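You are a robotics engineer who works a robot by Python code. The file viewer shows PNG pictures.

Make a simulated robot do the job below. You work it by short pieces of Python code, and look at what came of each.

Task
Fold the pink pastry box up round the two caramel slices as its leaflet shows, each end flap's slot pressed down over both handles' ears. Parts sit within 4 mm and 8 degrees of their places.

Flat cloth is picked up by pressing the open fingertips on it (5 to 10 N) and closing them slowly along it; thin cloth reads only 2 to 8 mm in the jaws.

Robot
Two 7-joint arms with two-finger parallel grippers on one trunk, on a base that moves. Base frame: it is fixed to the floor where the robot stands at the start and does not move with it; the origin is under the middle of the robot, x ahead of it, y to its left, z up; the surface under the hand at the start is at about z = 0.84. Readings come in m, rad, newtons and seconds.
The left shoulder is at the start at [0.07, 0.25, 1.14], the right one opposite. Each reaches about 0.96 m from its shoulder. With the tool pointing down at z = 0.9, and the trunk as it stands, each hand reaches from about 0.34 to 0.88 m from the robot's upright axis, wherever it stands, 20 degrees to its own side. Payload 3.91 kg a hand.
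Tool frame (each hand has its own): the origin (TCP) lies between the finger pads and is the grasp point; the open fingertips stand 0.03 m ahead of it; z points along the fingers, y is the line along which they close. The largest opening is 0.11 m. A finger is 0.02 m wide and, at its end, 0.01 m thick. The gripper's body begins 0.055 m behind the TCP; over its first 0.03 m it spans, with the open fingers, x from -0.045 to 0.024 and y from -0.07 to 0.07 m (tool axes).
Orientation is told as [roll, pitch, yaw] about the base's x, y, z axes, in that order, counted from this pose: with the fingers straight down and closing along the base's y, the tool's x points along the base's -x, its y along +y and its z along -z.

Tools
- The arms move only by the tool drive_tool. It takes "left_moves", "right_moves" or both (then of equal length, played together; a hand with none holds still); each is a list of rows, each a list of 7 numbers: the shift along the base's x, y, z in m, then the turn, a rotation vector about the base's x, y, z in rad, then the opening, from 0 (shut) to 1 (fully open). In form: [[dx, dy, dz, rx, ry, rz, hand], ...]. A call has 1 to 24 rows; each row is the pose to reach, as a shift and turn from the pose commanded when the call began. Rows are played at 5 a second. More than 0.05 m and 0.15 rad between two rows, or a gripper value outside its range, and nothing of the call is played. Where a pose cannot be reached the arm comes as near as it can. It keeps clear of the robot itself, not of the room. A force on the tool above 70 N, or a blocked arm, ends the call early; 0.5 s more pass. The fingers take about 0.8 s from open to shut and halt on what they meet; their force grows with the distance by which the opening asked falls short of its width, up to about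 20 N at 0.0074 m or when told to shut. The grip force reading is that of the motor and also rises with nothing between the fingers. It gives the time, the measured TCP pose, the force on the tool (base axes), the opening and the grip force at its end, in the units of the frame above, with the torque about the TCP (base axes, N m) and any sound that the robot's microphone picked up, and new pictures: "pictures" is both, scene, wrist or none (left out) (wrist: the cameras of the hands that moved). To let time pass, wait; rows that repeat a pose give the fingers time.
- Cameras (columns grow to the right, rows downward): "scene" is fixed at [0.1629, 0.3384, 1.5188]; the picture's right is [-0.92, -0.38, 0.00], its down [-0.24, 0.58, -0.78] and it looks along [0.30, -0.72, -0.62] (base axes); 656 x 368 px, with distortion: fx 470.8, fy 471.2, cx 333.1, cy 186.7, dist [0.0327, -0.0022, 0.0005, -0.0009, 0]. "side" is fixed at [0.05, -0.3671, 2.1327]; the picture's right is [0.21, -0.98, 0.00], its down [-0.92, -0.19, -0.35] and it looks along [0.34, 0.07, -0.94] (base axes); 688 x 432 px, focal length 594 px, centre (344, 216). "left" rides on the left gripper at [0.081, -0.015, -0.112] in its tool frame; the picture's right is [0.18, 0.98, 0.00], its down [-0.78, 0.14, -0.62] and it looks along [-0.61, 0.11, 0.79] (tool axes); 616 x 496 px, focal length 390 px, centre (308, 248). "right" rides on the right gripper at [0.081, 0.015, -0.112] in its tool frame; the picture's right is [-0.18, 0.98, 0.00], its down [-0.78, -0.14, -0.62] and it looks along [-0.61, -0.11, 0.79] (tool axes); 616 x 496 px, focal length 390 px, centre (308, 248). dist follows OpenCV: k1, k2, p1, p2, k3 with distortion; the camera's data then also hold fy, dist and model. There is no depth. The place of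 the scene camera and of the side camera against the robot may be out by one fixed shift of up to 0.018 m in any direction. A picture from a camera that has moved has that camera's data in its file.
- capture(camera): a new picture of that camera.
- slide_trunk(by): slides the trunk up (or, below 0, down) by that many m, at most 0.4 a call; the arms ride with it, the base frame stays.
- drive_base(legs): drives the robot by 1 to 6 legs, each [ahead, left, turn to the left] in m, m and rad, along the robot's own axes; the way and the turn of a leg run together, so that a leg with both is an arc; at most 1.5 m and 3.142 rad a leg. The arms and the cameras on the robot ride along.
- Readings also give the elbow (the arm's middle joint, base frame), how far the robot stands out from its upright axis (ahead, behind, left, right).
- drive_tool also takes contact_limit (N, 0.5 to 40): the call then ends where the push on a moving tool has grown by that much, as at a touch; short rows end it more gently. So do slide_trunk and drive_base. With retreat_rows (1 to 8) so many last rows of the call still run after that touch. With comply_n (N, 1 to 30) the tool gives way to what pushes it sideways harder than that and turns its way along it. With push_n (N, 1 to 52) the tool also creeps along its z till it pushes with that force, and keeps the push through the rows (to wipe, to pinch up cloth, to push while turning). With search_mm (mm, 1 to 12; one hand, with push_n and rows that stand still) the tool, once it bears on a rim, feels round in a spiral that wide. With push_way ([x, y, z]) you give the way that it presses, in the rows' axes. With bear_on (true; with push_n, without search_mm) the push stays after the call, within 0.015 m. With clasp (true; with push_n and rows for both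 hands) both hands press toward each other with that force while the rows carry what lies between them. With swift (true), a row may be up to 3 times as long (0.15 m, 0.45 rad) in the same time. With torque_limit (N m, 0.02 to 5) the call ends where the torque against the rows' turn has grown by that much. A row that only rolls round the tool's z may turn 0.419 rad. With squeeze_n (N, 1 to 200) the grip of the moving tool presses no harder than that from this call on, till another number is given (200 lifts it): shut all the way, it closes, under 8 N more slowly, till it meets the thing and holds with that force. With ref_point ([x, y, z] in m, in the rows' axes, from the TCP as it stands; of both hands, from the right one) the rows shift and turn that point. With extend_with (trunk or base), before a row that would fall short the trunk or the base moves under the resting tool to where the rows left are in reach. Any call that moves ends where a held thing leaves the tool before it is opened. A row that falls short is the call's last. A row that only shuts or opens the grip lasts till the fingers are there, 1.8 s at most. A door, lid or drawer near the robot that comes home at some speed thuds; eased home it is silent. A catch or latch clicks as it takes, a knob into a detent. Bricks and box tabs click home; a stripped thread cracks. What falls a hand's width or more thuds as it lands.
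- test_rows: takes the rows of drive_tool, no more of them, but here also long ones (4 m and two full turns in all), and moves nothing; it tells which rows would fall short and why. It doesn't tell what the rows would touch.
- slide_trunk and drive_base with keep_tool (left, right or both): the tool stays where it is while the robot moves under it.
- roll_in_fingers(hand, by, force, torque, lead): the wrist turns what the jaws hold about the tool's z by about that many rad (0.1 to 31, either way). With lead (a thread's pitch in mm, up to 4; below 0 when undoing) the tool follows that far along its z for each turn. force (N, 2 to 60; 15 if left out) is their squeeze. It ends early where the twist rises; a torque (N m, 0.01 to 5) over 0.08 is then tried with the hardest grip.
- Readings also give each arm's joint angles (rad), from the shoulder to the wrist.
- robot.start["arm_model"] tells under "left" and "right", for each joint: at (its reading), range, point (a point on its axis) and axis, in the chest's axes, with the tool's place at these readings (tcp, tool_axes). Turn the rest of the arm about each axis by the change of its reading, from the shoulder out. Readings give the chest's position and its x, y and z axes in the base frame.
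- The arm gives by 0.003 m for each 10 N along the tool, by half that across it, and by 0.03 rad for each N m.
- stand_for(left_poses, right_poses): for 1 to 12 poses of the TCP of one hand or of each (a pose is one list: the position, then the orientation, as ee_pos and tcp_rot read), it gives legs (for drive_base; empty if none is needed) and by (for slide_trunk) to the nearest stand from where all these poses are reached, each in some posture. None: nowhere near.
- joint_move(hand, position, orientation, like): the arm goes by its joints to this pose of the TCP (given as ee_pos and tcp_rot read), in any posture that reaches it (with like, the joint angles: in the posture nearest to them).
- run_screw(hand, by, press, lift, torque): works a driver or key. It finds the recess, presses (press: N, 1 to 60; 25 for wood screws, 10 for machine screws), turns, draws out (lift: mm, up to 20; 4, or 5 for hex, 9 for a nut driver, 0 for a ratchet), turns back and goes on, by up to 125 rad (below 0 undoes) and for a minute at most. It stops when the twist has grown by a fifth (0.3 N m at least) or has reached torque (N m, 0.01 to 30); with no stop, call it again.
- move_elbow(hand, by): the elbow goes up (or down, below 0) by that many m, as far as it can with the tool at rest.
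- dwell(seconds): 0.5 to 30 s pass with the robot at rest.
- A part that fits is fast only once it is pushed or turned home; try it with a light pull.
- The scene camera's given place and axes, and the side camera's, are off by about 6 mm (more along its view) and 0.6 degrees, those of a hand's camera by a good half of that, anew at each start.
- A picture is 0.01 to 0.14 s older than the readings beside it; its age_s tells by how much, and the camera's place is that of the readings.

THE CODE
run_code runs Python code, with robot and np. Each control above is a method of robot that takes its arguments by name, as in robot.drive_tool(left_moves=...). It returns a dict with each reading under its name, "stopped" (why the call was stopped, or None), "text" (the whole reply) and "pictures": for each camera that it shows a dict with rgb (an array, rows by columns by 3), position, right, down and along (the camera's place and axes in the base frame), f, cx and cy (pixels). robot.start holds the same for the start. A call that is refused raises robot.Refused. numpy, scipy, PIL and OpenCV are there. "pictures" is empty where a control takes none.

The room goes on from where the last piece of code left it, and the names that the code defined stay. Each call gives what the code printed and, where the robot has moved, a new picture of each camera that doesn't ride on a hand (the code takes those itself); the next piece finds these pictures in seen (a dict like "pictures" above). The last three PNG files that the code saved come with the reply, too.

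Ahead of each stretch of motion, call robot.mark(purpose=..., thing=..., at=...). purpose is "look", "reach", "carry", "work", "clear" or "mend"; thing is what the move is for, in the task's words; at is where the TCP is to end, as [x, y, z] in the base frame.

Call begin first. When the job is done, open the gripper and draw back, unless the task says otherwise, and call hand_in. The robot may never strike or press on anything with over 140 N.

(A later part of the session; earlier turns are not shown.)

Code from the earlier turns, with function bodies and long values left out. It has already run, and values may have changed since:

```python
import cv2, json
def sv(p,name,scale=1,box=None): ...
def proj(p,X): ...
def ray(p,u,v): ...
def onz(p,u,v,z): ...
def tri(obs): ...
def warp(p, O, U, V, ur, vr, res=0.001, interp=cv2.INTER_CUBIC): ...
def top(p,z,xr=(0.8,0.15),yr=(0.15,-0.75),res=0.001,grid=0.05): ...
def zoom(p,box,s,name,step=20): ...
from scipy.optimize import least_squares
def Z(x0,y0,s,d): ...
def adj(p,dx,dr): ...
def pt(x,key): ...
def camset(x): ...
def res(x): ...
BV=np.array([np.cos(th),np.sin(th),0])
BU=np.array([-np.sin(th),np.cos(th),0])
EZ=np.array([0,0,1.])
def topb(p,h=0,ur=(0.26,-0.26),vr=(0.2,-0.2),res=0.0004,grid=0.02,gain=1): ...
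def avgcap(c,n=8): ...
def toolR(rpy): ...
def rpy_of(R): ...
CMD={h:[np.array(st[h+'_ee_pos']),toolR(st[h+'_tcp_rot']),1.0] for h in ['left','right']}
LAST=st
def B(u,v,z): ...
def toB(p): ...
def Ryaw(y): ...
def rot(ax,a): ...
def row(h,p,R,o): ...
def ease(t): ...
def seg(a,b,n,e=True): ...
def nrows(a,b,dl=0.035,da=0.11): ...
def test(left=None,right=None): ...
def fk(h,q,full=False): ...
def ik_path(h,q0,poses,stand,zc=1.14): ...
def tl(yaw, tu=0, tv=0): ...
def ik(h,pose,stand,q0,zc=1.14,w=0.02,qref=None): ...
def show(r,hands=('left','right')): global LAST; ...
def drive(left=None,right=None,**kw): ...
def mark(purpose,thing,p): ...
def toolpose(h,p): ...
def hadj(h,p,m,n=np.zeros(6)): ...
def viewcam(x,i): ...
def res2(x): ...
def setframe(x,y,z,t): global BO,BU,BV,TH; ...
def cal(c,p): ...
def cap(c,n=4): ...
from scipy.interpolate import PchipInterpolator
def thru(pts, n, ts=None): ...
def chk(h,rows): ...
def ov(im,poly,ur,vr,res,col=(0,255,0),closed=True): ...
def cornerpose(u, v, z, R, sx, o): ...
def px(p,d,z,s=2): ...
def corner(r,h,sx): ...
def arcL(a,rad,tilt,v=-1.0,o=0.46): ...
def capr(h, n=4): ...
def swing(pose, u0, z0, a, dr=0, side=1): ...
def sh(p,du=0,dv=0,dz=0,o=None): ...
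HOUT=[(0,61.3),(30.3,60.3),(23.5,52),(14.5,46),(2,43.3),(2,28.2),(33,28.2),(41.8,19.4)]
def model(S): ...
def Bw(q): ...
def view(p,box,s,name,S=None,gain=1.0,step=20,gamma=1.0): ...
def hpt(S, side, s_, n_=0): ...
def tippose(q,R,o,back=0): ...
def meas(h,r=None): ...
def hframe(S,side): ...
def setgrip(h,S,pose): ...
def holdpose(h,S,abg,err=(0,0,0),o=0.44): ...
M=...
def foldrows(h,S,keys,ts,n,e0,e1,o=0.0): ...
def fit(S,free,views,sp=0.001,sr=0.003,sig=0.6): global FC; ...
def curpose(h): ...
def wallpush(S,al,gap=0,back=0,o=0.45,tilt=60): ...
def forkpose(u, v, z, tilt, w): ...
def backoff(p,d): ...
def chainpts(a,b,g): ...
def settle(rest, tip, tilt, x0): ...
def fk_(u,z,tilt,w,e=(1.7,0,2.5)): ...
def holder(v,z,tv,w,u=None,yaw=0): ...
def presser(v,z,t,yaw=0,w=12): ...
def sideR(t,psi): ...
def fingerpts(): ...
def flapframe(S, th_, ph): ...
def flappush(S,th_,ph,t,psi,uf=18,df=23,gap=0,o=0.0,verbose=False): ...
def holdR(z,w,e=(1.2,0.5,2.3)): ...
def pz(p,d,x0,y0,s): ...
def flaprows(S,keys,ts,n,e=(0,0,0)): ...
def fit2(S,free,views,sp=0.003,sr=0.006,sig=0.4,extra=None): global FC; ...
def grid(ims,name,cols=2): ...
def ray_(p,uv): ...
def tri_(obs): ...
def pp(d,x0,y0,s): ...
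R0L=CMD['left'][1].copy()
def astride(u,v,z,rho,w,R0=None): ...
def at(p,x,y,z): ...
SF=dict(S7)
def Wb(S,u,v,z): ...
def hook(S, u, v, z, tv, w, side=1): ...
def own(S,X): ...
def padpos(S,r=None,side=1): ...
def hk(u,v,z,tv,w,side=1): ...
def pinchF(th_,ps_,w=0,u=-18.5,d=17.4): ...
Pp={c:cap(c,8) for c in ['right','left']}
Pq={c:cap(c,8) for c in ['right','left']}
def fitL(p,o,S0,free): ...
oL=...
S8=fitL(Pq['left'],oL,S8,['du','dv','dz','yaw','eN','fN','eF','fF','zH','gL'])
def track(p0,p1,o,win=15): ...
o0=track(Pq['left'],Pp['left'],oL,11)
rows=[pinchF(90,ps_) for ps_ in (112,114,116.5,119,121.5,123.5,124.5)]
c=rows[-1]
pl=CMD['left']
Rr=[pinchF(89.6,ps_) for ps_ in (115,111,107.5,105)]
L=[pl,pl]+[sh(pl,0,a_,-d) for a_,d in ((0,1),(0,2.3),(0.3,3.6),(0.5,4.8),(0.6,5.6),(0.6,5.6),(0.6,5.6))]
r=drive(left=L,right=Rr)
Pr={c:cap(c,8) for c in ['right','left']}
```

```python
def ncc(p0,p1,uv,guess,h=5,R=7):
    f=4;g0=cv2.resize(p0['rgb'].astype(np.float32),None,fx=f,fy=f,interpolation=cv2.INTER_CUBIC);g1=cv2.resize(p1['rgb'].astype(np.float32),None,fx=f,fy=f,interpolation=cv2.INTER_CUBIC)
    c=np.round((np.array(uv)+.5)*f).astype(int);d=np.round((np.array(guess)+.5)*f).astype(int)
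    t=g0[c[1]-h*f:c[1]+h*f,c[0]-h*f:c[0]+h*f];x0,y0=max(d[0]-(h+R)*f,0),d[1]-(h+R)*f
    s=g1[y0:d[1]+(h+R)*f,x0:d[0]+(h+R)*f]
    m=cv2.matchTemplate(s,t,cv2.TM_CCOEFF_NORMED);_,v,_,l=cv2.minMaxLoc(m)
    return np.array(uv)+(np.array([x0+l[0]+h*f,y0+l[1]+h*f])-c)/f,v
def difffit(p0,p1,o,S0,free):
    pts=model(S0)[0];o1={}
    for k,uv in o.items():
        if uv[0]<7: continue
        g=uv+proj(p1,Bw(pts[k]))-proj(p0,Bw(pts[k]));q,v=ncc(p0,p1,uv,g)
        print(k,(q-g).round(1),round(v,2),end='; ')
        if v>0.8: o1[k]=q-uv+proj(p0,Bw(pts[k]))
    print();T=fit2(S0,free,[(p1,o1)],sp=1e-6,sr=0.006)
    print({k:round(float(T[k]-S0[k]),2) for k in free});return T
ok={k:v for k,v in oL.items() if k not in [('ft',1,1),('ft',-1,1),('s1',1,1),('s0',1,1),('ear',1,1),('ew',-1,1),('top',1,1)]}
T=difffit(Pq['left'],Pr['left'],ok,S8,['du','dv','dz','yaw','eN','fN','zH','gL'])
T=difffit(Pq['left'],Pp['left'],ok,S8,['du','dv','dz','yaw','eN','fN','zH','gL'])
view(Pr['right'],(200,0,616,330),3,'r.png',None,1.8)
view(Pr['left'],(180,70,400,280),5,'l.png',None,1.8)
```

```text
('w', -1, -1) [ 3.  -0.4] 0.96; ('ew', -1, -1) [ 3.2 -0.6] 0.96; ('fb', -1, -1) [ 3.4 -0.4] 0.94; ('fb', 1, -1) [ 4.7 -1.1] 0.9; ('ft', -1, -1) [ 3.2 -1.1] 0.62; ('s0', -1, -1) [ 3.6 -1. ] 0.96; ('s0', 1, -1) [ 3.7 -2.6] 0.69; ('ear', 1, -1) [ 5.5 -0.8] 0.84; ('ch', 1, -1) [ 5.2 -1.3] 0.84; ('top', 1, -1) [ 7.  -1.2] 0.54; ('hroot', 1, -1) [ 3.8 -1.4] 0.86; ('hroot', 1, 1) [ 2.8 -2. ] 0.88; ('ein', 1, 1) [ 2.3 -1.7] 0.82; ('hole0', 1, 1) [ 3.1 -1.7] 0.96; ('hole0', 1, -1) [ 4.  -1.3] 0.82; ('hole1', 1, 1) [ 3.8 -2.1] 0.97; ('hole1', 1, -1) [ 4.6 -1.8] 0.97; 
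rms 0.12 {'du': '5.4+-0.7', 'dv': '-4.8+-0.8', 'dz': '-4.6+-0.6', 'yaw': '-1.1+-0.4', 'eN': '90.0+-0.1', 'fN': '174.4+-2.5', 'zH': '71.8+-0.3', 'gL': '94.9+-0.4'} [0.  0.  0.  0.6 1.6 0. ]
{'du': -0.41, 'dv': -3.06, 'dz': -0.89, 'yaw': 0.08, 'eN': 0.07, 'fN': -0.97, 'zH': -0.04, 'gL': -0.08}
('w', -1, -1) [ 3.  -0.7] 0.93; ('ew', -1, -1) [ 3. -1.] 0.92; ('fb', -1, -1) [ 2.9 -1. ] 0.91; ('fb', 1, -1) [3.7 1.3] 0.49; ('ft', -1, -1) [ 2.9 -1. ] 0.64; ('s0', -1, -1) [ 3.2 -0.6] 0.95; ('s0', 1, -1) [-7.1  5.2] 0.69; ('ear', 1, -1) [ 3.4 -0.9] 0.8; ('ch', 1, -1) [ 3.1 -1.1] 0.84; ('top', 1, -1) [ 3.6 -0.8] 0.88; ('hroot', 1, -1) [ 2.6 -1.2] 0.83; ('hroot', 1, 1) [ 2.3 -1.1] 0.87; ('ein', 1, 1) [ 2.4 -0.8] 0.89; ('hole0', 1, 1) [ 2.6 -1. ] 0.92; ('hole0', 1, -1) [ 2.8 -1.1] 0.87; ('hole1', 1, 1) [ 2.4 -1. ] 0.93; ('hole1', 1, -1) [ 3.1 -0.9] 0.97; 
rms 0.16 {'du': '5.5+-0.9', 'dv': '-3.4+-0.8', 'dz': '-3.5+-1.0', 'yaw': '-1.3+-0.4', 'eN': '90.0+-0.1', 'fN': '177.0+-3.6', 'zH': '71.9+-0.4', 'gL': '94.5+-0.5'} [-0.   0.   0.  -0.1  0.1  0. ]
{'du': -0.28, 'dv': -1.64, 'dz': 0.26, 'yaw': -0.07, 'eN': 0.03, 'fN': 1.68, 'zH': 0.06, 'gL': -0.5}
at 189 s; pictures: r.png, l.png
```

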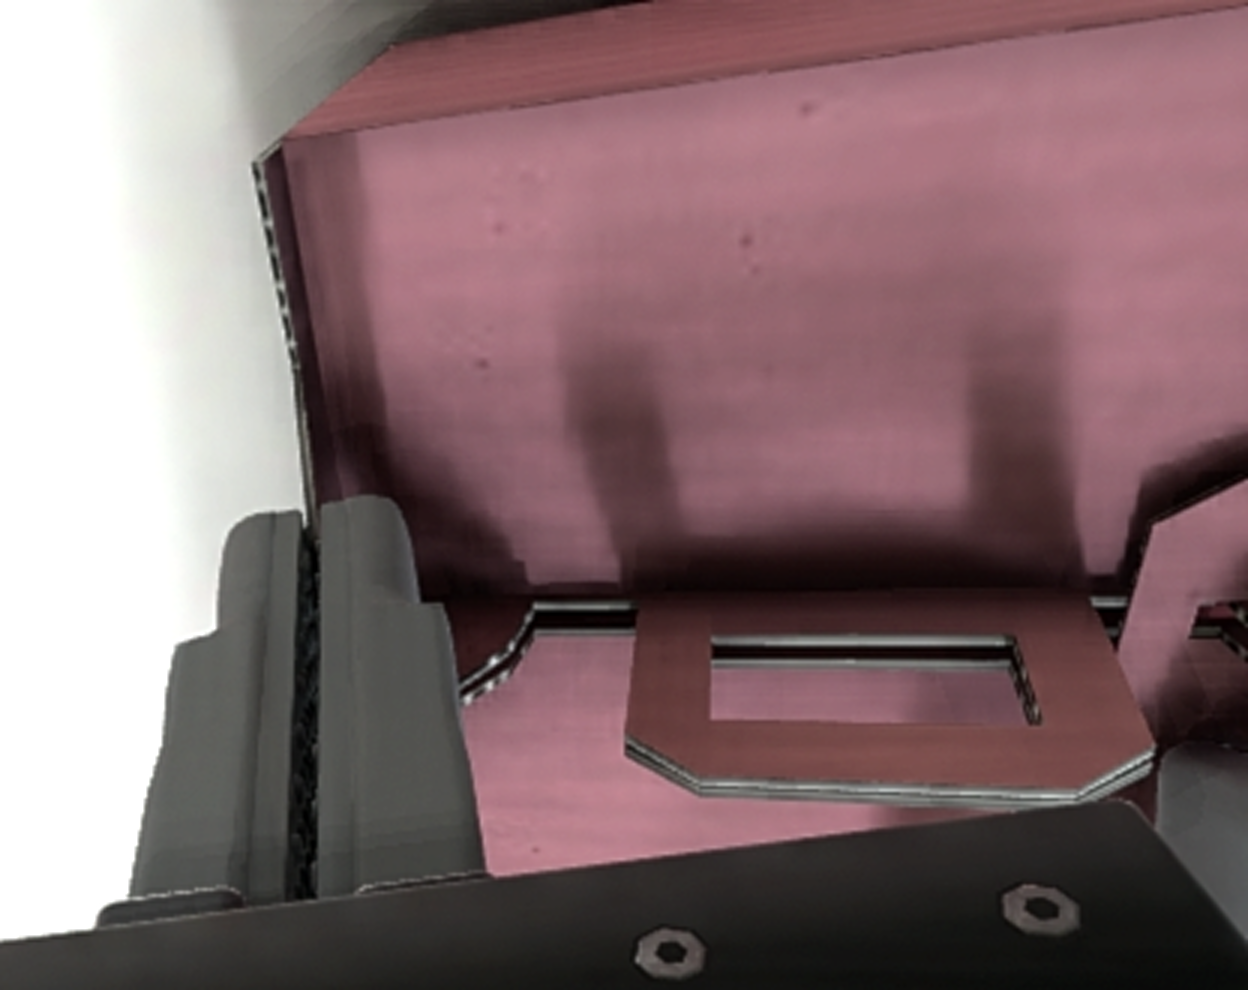

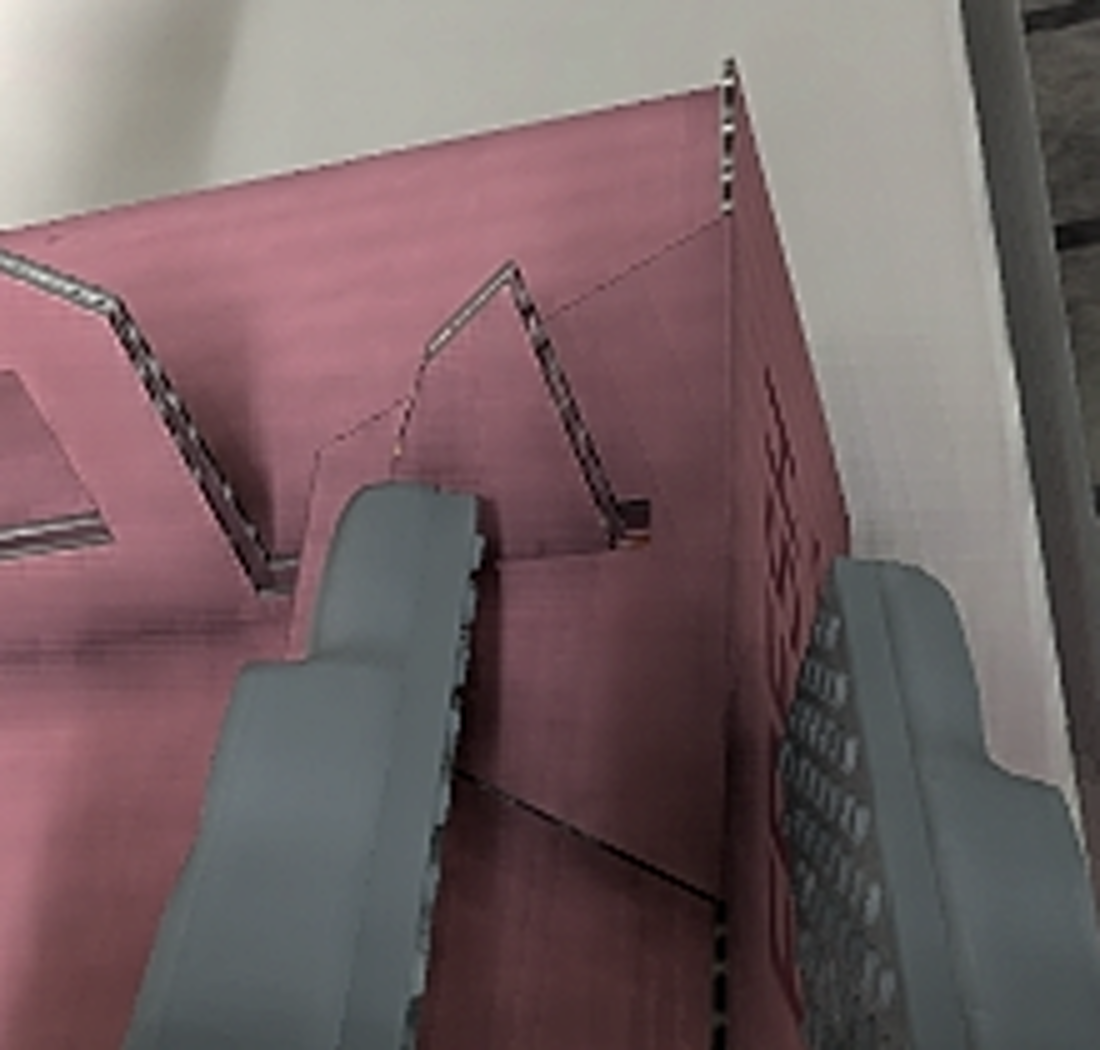

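```python
pl,pr=CMD['left'],CMD['right']
def padL(q): return toB(q[0]+q[1]@np.array([-0.010,-q[2]*0.055,0.030]))
c0=padL(pl);print(c0)
keys=np.array([(*c0,25,26),(c0[0],c0[1],c0[2]+4.5,24,26),(c0[0]-1.5,c0[1]+2.5,c0[2]+7,21,32),(c0[0]-3,c0[1]+5,c0[2]+6.5,18,37),(c0[0]-3,c0[1]+5,c0[2]+3.5,18,37),(c0[0]-3,c0[1]+5,c0[2]+0.3,18,37)])
f=PchipInterpolator([0,0.17,0.33,0.5,0.72,1],keys)
L=[astride(*f(t)) for t in np.linspace(0,1,13)[1:]]
for q in L: print(padL(q).round(1),toB(q[0]+q[1]@np.array([-0.010,q[2]*0.055,0.030])).round(1),round(q[2]*110,1))
print(chk('left',L))
```

```text
[ 22.847  -51.4708  68.4462]
[ 22.8 -51.5  70.9] [ 24.3 -75.4  60.8] 26.0
[ 22.8 -51.5  72.9] [ 24.2 -75.5  63. ] 26.0
[ 22.3 -50.5  74.6] [ 23.6 -76.9  64.4] 28.3
[ 21.3 -48.9  75.4] [ 22.4 -79.2  64.7] 32.1
[ 20.4 -47.4  75.3] [ 21.2 -80.9  64.5] 35.3
[ 19.8 -46.5  74.9] [ 20.5 -81.9  64.3] 37.0
[ 19.8 -46.5  74.1] [ 20.5 -81.9  63.4] 37.0
[ 19.8 -46.5  72.7] [ 20.5 -81.9  62.1] 37.0
[ 19.8 -46.5  71.6] [ 20.5 -81.9  60.9] 37.0
[ 19.8 -46.5  70.6] [ 20.5 -81.9  59.9] 37.0
[ 19.8 -46.5  69.6] [ 20.5 -81.9  59. ] 37.0
[ 19.8 -46.5  68.7] [ 20.5 -81.9  58.1] 37.0
[0.003 0.032]
at 189 s; pictures: none, as the robot has not moved
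```

```python
Rr=[sh(pr,0,0.3,-0.5),sh(pr,0,0.8,-1.2),sh(pr,0,1.2,-1.7)]
mark('mend','near end flap',L[-1][0])
r=drive(left=L+[L[-1]]*2,right=Rr)
print(np.array(r['left_mean force'])@M,np.array(r['right_mean force'])@M)
Pt={c:cap(c,8) for c in ['right','left']}
view(Pt['left'],(0,0,450,280),3,'r.png',None,1.5)
view(Pt['right'],(200,0,616,330),3,'l.png',None,1.8)
print(padpos(SF,side=0).round(1),padL([np.array(r['left_ee_pos']),toolR(r['left_tcp_rot']),r['left_grip_width']/0.11]).round(1))
```

```text
t 192.4 stopped: None
left B [ 44.7 -70.7  86.2] z [-0.94   0.094 -0.327] y [ 0.01  -0.953 -0.303] F [ 0.46 -1.74 13.4 ] T [-0.334 -0.362  0.03 ] w 0.0371 g 1.5 q [ 1.83  0.74 -2.31  2.06 -2.33 -0.3   0.25]
right B [-14.8  57.1 116. ] z [-0.007  0.268 -0.964] y [ 0.019 -0.963 -0.268] F [-0.53  1.55 -3.1 ] T [0.01  0.028 0.   ] w 0.0012 g 5.4 q [ 1.99  0.24 -2.1   1.65  1.69 -1.08 -0.22]
  > left_mean force: [-1.23, 1.05, 13.87]
  > right_mean force: [0.64, -0.11, -3.28]
  > left joints allow a turn about the tool's z of: [3.665, -2.967]
  > right joints allow a turn about the tool's z of: [3.491, -2.618]
   left err [-0.1 -1.2  3.7] [-0.015 -0.01   0.004]
   right err [ 0.9 -0.2  0.7] [-0.009 -0.002 -0.   ]
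[ 0.5978 -1.5027 13.87  ] [ 0.102   0.6413 -3.28  ]
[-18.2  69.7  87.1] [ 19.7 -47.4  73. ]
at 192 s; pictures: scene, side, r.png, l.png
```

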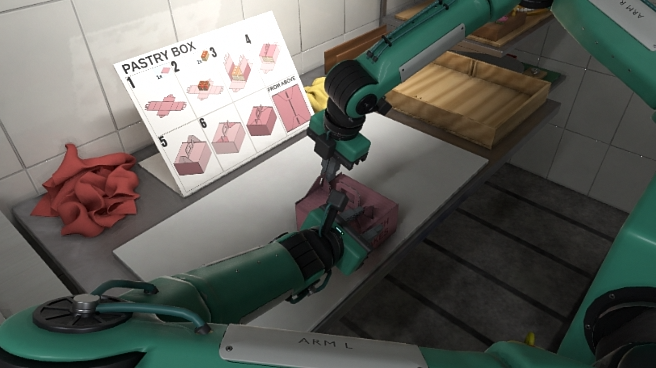

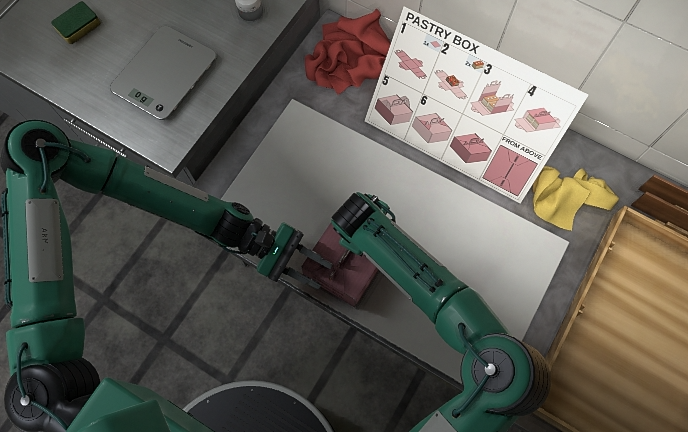

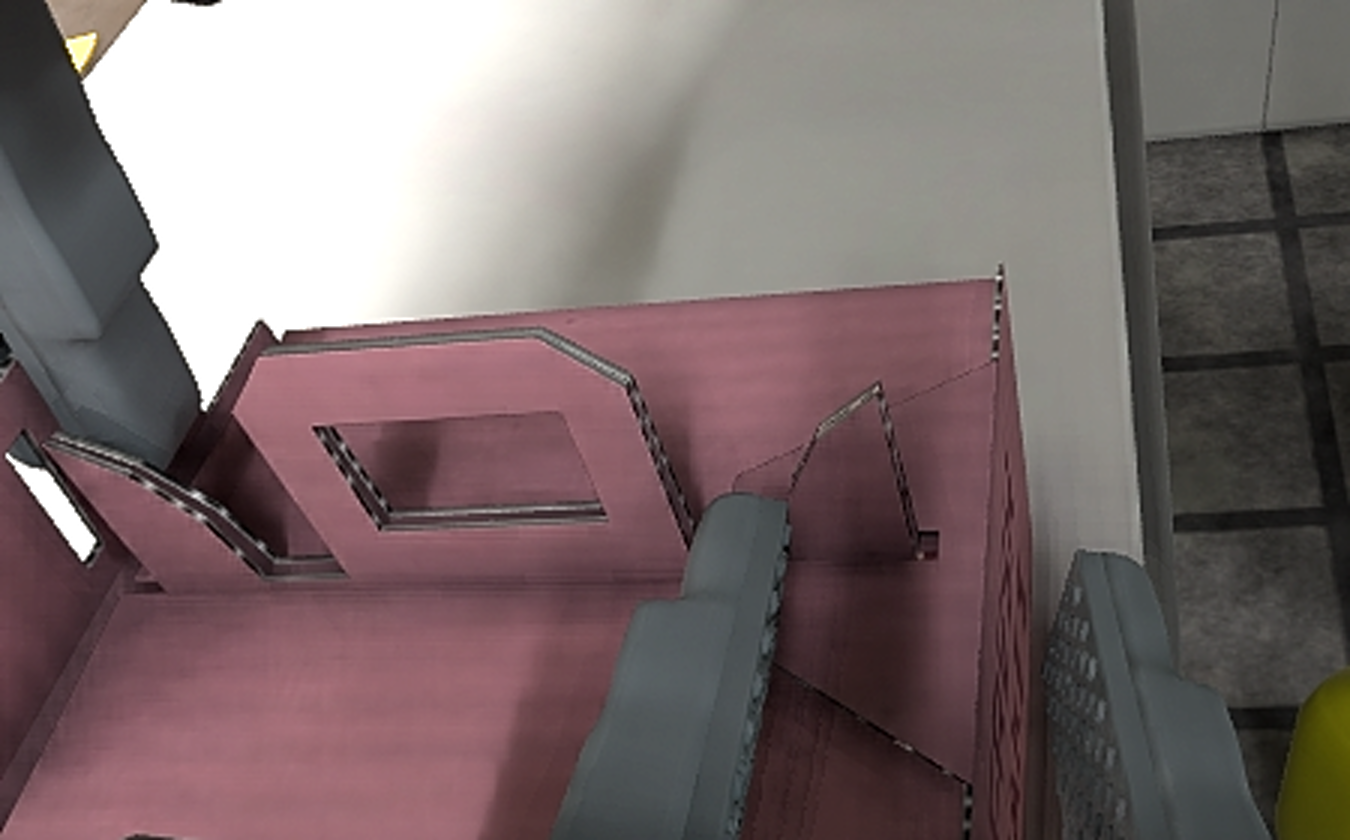

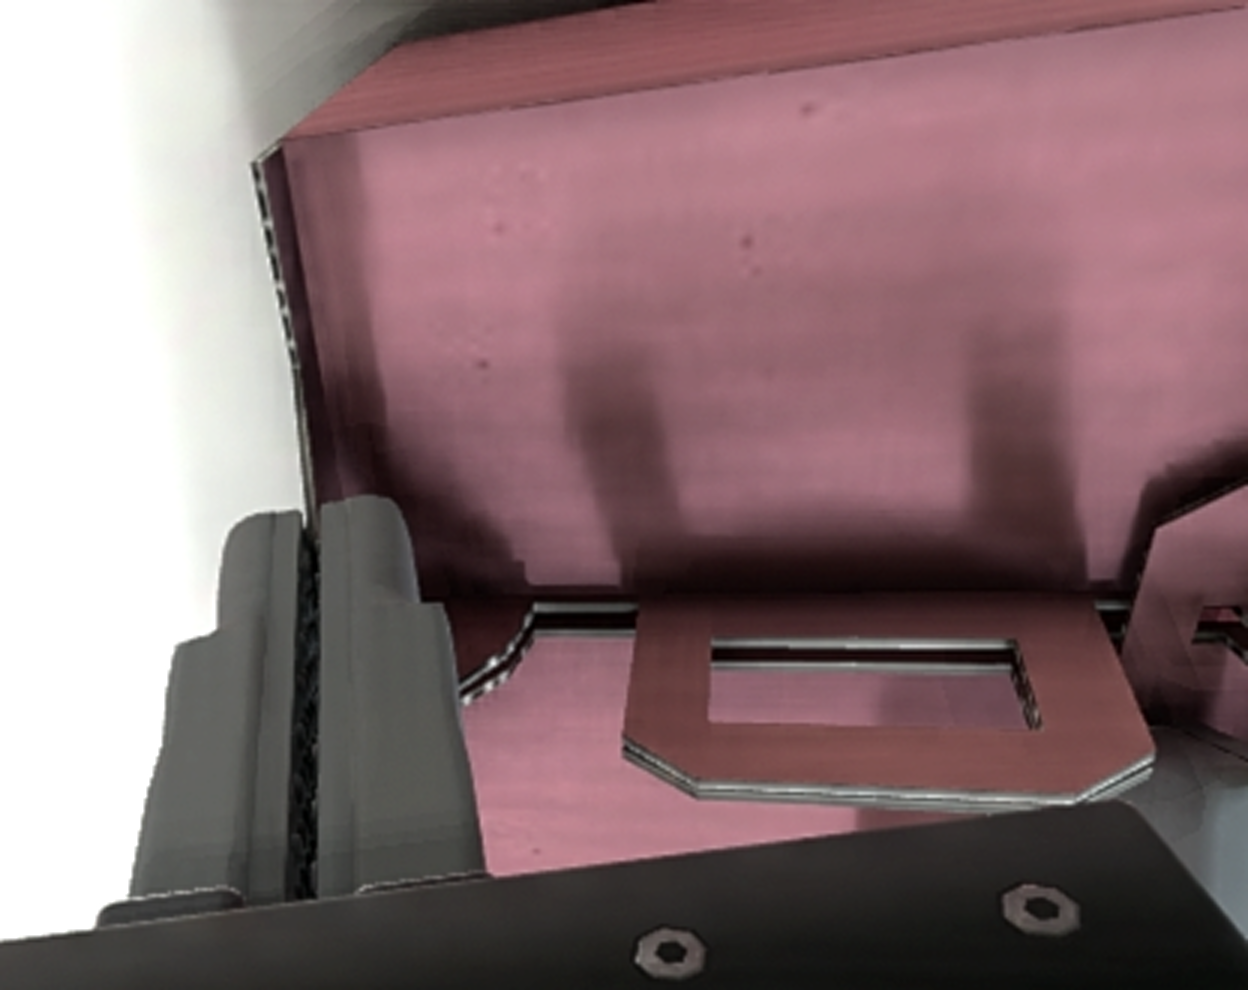

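```python
view(Pt['left'],(0,95,220,215),6,'a.png',None,1.8)
view(Pt['left'],(190,75,360,280),6,'b.png',None,1.8)
view(Pt['right'],(340,140,616,290),5,'c.png',None,2.0)
```

```text
at 192 s; pictures: a.png, b.png, c.png
```

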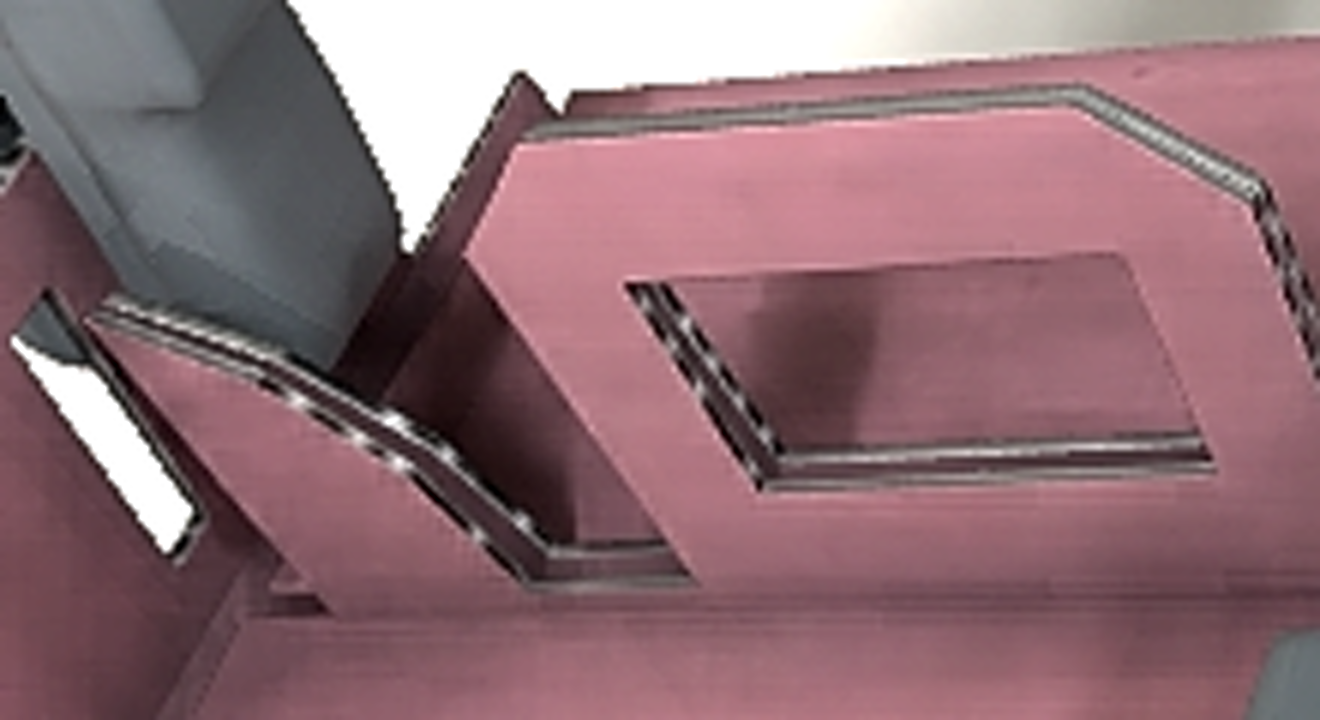

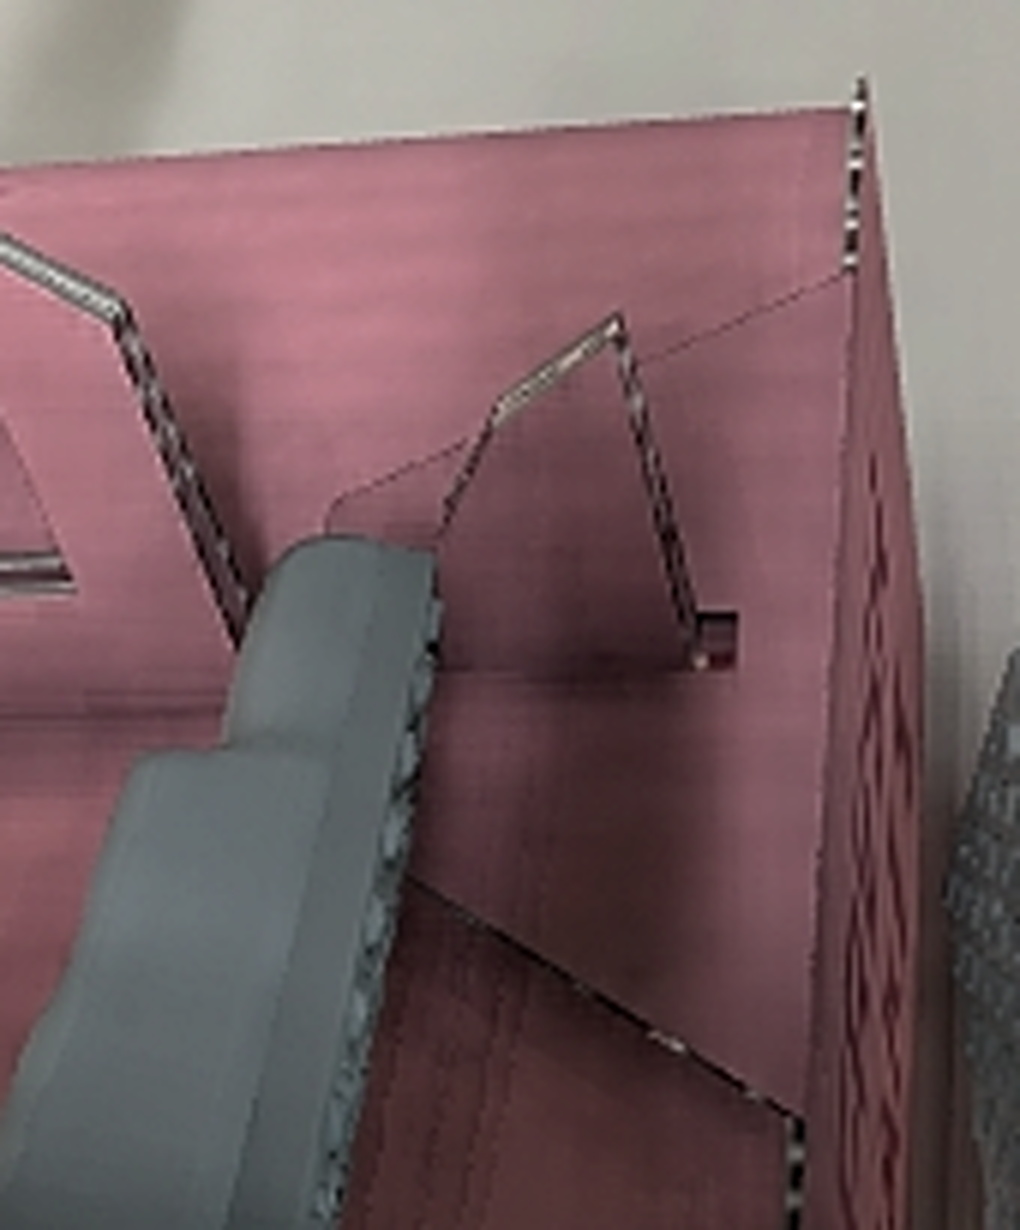

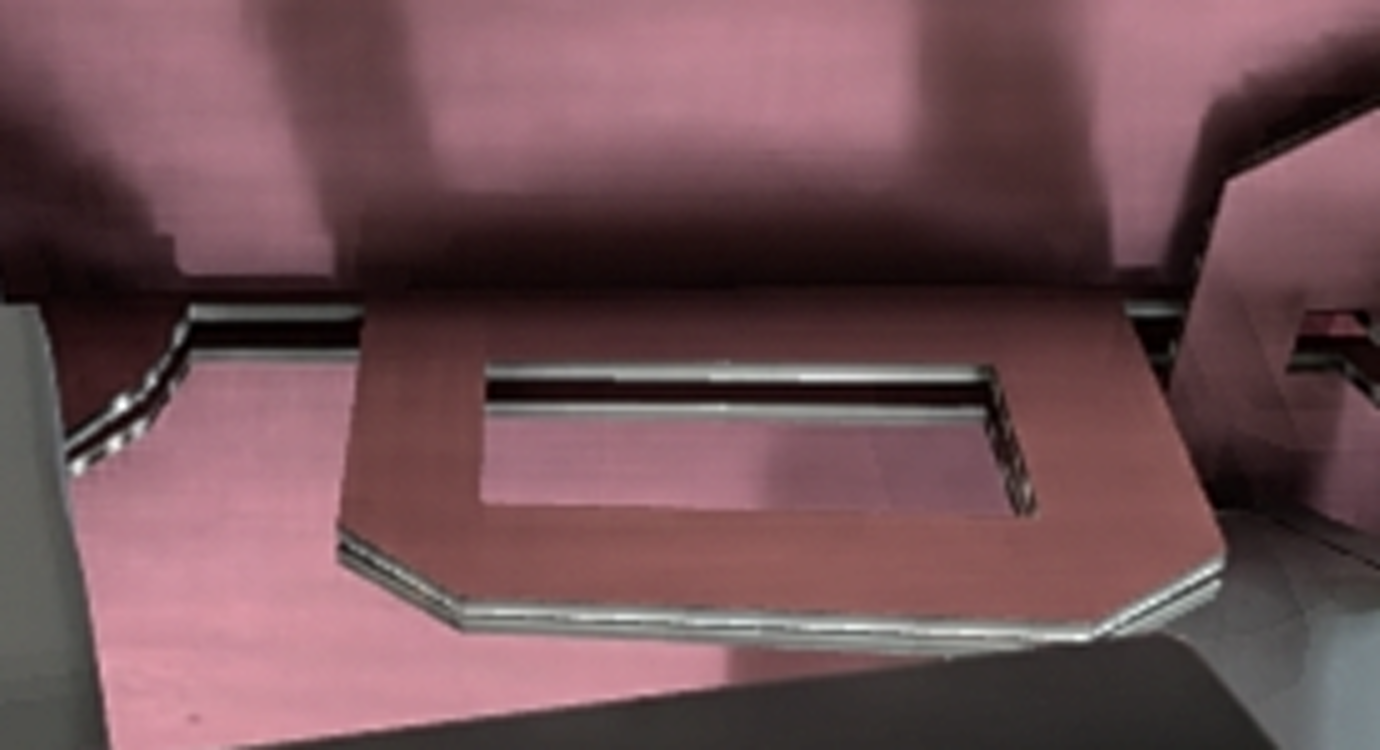

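```python
TK=1.5
def thick(S):
    # mid-plane hinges; key -> function(face) ; face +1 = outer (printed) side, -1 = inner
    out={};a,b,wv=66.3,72.0,70.6
    for su,n in ((1,'L'),(-1,'R')):
        tu=S['u'+n];tz=S['z'+n];d=np.array([tu-a,tz]);Ld=np.linalg.norm(d)
        c=np.arccos((67.3**2+Ld**2-65.3**2)/(2*67.3*Ld));al=np.arctan2(d[1],d[0])-c
        H1=np.array([a,0])+67.3*np.array([np.cos(al),np.sin(al)]);H2=np.array([tu,tz]);g=np.radians(S['g'+n]);dd=np.array([np.cos(g),np.sin(g)]);nn=np.array([np.sin(g),-np.cos(g)])
        for sw in (1,-1):
            out['w',su,sw]=(np.array([su*H1[0],sw*wv,H1[1]]),np.array([su*0.5,0,0.7]))
            out['b',su,sw]=(np.array([su*a,sw*wv,0]),np.array([su*1.0,0,-0.5]))
            for nm,(s_,v) in dict(eroot=(0.75,61.3),ear=HOUT[1],ein=HOUT[4],hroot=HOUT[5],ch=HOUT[6],top=HOUT[7],hole0=(11.5,18.3),hole1=(31.5,18.3)).items():
                X=H2+s_*dd;out[nm,su,sw]=(np.array([su*X[0],sw*v,X[1]]),np.array([su*nn[0],0,nn[1]]))
    for sw,n in ((1,'F'),(-1,'N')):
        e,fa=np.radians([S['e'+n],S['f'+n]]);H1=np.array([b,0])+72.7*np.array([np.cos(e),np.sin(e)]);d=np.array([np.cos(fa),np.sin(fa)]);nn=np.array([0,sw*np.sin(fa),-np.cos(fa)])
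        for su in (1,-1):
            out['ew',su,sw]=(np.array([su*a,sw*H1[0],H1[1]]),np.array([0,sw*np.sin(e),-np.cos(e)]))
            for nm,u,dist in (('fb',39.9,0),('ft',14.1,39.2),('s0',2.75,7),('s1',2.75,32.5)):
                X=H1+dist*d;out[nm,su,sw]=(np.array([su*u,sw*X[0],X[1]]),nn)
    return out
def tw(S,X):
    Q=rot(EZ,np.radians(S['yaw']))@rot(BU,-np.radians(S.get('pitch',0)))@rot(BV,np.radians(S.get('roll',0)))
    return B(S['du'],S['dv'],S['dz']-0.75)+Q@(M@X)/1000
def fit3(S,free,views,sp=0.003,sr=0.006,sig=0.4,pr=False):
    nf=len(free)
    def mk(x): T=dict(S);T.update(zip(free,x[:nf]));return T
    def f(x):
        T=mk(x);m=thick(T);r=[]
        for i,(p,o) in enumerate(views):
            n=x[nf+6*i:nf+6*i+6];q=adj(p,n[:3]*sp,n[3:]*sr)
            for k,uv in o.items():
                X,nn=m[k[:3]];r+=list((proj(q,tw(T,X+nn*TK/2*k[3]))-uv)/sig)
        return np.array(r+list((x[:nf]-np.array([S[k] for k in free]))*0.05)+list(x[nf:]))
    s=least_squares(f,np.r_[[S[k] for k in free],np.zeros(6*len(views))],loss='soft_l1',f_scale=2);T=mk(s.x)
    sd=np.sqrt(np.diag(np.linalg.inv(s.jac.T@s.jac)))
    print('rms %.2f'%(sig*np.sqrt(np.mean(s.fun[:-len(s.x)]**2))),{k:'%.1f+-%.1f'%(T[k],e) for k,e in zip(free,sd)},s.x[nf:].round(1))
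    if pr:
        ks=[k for p,o in views for k in o];print([(k,(s.fun[2*i:2*i+2]*sig).round(1).tolist()) for i,k in enumerate(ks) if np.abs(s.fun[2*i:2*i+2]*sig).max()>0.9])
    return T
o1=pp({('top',1,1,1):(519,143),('top',1,-1,1):(1072,108),('ch',1,-1,1):(1250,206),('ch',1,1,1):(466,258),('hole1',1,1,1):(624,284),('hole1',1,-1,1):(1126,254),('hole0',1,1,1):(762,494),('hole0',1,-1,1):(1217,476),('hroot',1,1,1):(699,587),('ein',1,1,1):(527,593),('ear',1,1,1):(88,322),('eroot',1,1,1):(331,614),('ear',-1,1,1):(110,296),
 ('s1',1,1,-1):(10,340),('s1',-1,1,-1):(48,286),('s0',1,1,-1):(178,568),('s0',-1,1,-1):(207,523),('ew',-1,1,0):(521,72),('w',-1,1,1):(570,92)},0,95,6)
o1.update(pp({('ear',1,-1,1):(613,334),('ft',-1,-1,1):(333,502),('fb',-1,-1,1):(848,272),('fb',1,-1,1):(797,1118),('s0',-1,-1,1):(739,611),('s0',1,-1,1):(736,668),('ew',-1,-1,0):(862,78),('w',-1,-1,1):(853,108)},190,75,6))
o2=pp({('hroot',-1,1,1):(364,305),('hroot',-1,-1,1):(1122,300),('ein',-1,1,1):(189,305),('hole0',-1,1,1):(486,365),('hole0',-1,-1,1):(994,364),('hole1',-1,1,1):(480,503),('hole1',-1,-1,1):(1040,517),('ch',-1,1,1):(337,521),('ch',-1,-1,1):(1226,553),('top',-1,1,1):(464,597),('top',-1,-1,1):(1087,623),('ft',-1,-1,1):(1228,181),('s1',-1,-1,1):(1300,312),('s1',1,-1,1):(1286,372),('hroot',1,1,1):(358,362),('hole0',1,1,1):(485,419)},340,140,5)
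o2.update(pp({('ew',-1,1,0):(256,163),('w',-1,1,1):(286,138),('b',-1,1,1):(399,44)},200,0,3))
K0=dict(du=4,dv=-3,dz=0,yaw=-1,pitch=0,roll=0,uL=2,uR=2,zL=70,zR=70,gL=94,gR=90,eN=90,fN=177,eF=90,fF=105)
K1=fit3(K0,list(K0),[(Pt['left'],o1),(Pt['right'],o2)],pr=True)
m=thick(K1);H=(m['fb',1,1][0]+m['fb',-1,1][0])/2
for su in (1,-1):
    X,n=m['ear',su,1];e=X+n*0.75-H;print(su,e.round(2),np.hypot(e[1],e[2]).round(2))
```

```text
code110:7: RuntimeWarning: invalid value encountered in arccos
  c=np.arccos((67.3**2+Ld**2-65.3**2)/(2*67.3*Ld));al=np.arctan2(d[1],d[0])-c
rms 0.81 {'du': '3.1+-2.5', 'dv': '-3.7+-2.4', 'dz': '-1.1+-2.1', 'yaw': '-1.2+-0.3', 'pitch': '0.2+-0.3', 'roll': '-0.2+-0.3', 'uL': '2.1+-0.1', 'uR': '2.1+-0.1', 'zL': '72.2+-0.2', 'zR': '71.5+-0.2', 'gL': '96.0+-0.4', 'gR': '88.9+-0.3', 'eN': '90.1+-0.1', 'fN': '176.3+-0.4', 'eF': '89.0+-0.1', 'fF': '106.0+-0.3'} [-0.1 -0.4  0.   1.5 -0.9 -0.6  0.1  0.4 -0.  -1.5  0.9  0.5]
[(('top', 1, 1, 1), [-1.2, -0.1]), (('ch', 1, -1, 1), [0.7, 1.4]), (('hole1', 1, 1, 1), [-1.8, -1.8]), (('hole1', 1, -1, 1), [-1.2, -1.9]), (('ew', -1, 1, 0), [-1.1, -0.8]), (('ear', 1, -1, 1), [-0.8, 1.1]), (('fb', 1, -1, 1), [1.5, -0.5]), (('w', -1, -1, 1), [-0.2, 0.9]), (('hole1', -1, 1, 1), [-0.4, 1.6]), (('hole1', -1, -1, 1), [1.6, 1.5]), (('ch', -1, -1, 1), [-0.1, -2.2]), (('top', -1, 1, 1), [-1.1, 0.4]), (('top', -1, -1, 1), [2.6, -0.0]), (('ft', -1, -1, 1), [1.2, 0.2]), (('s1', 1, -1, 1), [-1.5, 0.2]), (('hroot', 1, 1, 1), [1.3, -0.1]), (('b', -1, 1, 1), [0.9, -0.1])]
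1 [ -0.36 -12.92  29.73] 32.41
-1 [ -3.44 -12.92  29.07] 31.81
at 192 s; pictures: none, as the robot has not moved
```

```python
for su in (1,-1): print(toB(tw(K1,m['ear',su,-1][0])).round(1))
tip=toB(tw(K1,(m['ear',1,-1][0]+m['ear',-1,-1][0])/2))
def earpress(dz,du=0,back=8,rho=0,psi=0):
    R0=rot(EZ,np.radians(psi))@R0L;a=np.radians(rho);x,y,zz=R0.T
    R=np.c_[x*np.cos(a)+y*np.sin(a),y*np.cos(a)-x*np.sin(a),zz]
    return [B(tip[0]+du,tip[1]+1,tip[2]+dz)-R@np.array([-0.010,0,0.030-back/1000]),R,0.0]
def camat(h,q):
    p=dict(Pt[h]);R0=toolR(LAST[h+'_tcp_rot']);T0=np.array(LAST[h+'_ee_pos']);Q=q[1]@R0.T
    p['position']=q[0]+Q@(np.array(p['position'])-T0)
    for k in ('right','down','along'): p[k]=Q@np.array(p[k])
    return p
for rho,psi in ((0,0),(8,0),(0,6),(8,6)):
    q=earpress(0,rho=rho,psi=psi);pc=camat('left',q)
    print(rho,psi,toB(q[0]).round(1),toB(pc['position']).round(0),[proj(pc,tw(K1,m[k][0])).round(0) for k in (('ear',1,1),('s0',1,1),('s1',1,1))])
print(toB(Pt['right']['position']).round(0))
```

```text
[  3.6 -64.4 100.3]
[  2.1 -64.4  99.7]
0 0 [ 20.1 -64.9 116.9] [ 98. -57. 232.] [array([ 11., 156.]), array([  5., 193.]), array([ -7., 157.])]
8 0 [ 20.  -66.3 116.8] [ 97. -70. 233.] [array([ 23., 192.]), array([ 24., 227.]), array([  7., 195.])]
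0 6 [ 19.9 -66.7 116.9] [ 99. -67. 232.] [array([ 30., 135.]), array([ 23., 171.]), array([ 13., 135.])]
8 6 [ 19.6 -68.1 116.8] [ 96. -79. 233.] [array([ 39., 170.]), array([ 39., 204.]), array([ 23., 172.])]
[-94.  12. 220.]
at 192 s; pictures: none, as the robot has not moved
```

```python
pl,pr=CMD['left'],CMD['right']
hovr=earpress(4,du=-1,rho=5,psi=6)
k1=sh(pl,1,0,16);k2=sh(earpress(1,du=24,rho=9,psi=4),o=0.04);k3=earpress(6,du=10,rho=5,psi=6)
L=thru([pl,k1,k2,k3,hovr],12,[0,0.28,0.6,0.8,1])
for q in L: print(toB(q[0]+q[1]@np.array([-0.010,q[2]*0.055,0.030])).round(1),round(q[2]*110,1))
Rr=[sh(pr,0,-0.3,-0.4),sh(pr,0,-0.6,-0.8),sh(pr,0,-0.8,-1.2)]
print(chk('left',L),test(L))
mark('mend',"handles' ears",earpress(0,du=-1,rho=5,psi=6)[0])
r=drive(left=L,right=Rr)
Pu={c:cap(c,8) for c in ['right','left']}
view(Pu['left'],(0,0,450,330),3,'l.png',None,1.5)
view(Pu['right'],(200,0,616,330),3,'r.png',None,1.8)
```

```text
[ 21.  -82.   62.8] 37.0
[ 21.3 -82.   67.5] 37.0
[ 21.5 -81.9  72.3] 37.0
[ 21.1 -79.2  78.5] 31.6
[ 20.6 -74.7  85.6] 23.1
[ 20.  -70.   92.2] 14.6
[ 19.3 -65.3  97.2] 6.1
[ 16.1 -63.4 100.5] 2.9
[  9.2 -62.5 102.8] 1.1
[  3.4 -61.9 103.3] 0.0
[ -1.3 -61.9 102.9] 0.0
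[ -5.5 -61.9 101.3] 0.0
[0.007 0.05 ] every row is in reach
t 195.1 stopped: None
left B [ 19.2 -68.2 118.1] z [-0.922  0.181 -0.343] y [-0.164 -0.983 -0.077] F [0.48 0.47 0.  ] T [ 0.006 -0.044  0.   ] w 0.0 g 7.0 q [ 1.76  0.77 -2.11  2.13 -2.1  -0.08  0.33]
right B [-16.7  56.7 115.2] z [-0.004  0.272 -0.962] y [ 0.018 -0.962 -0.273] F [0.51 0.57 3.2 ] T [-0.073  0.004  0.01 ] w 0.0013 g 4.9 q [ 1.99  0.24 -2.1   1.65  1.69 -1.08 -0.22]
  > left joints allow a turn about the tool's z of: [4.014, -2.967]
  > right joints allow a turn about the tool's z of: [3.491, -2.793]
   left err [ 0.5 -0.6 -2.8] [ 0.003  0.004 -0.001]
   right err [-1.1  0.2  1.1] [-0.014  0.001  0.001]
at 195 s; pictures: scene, side, l.png, r.png
```

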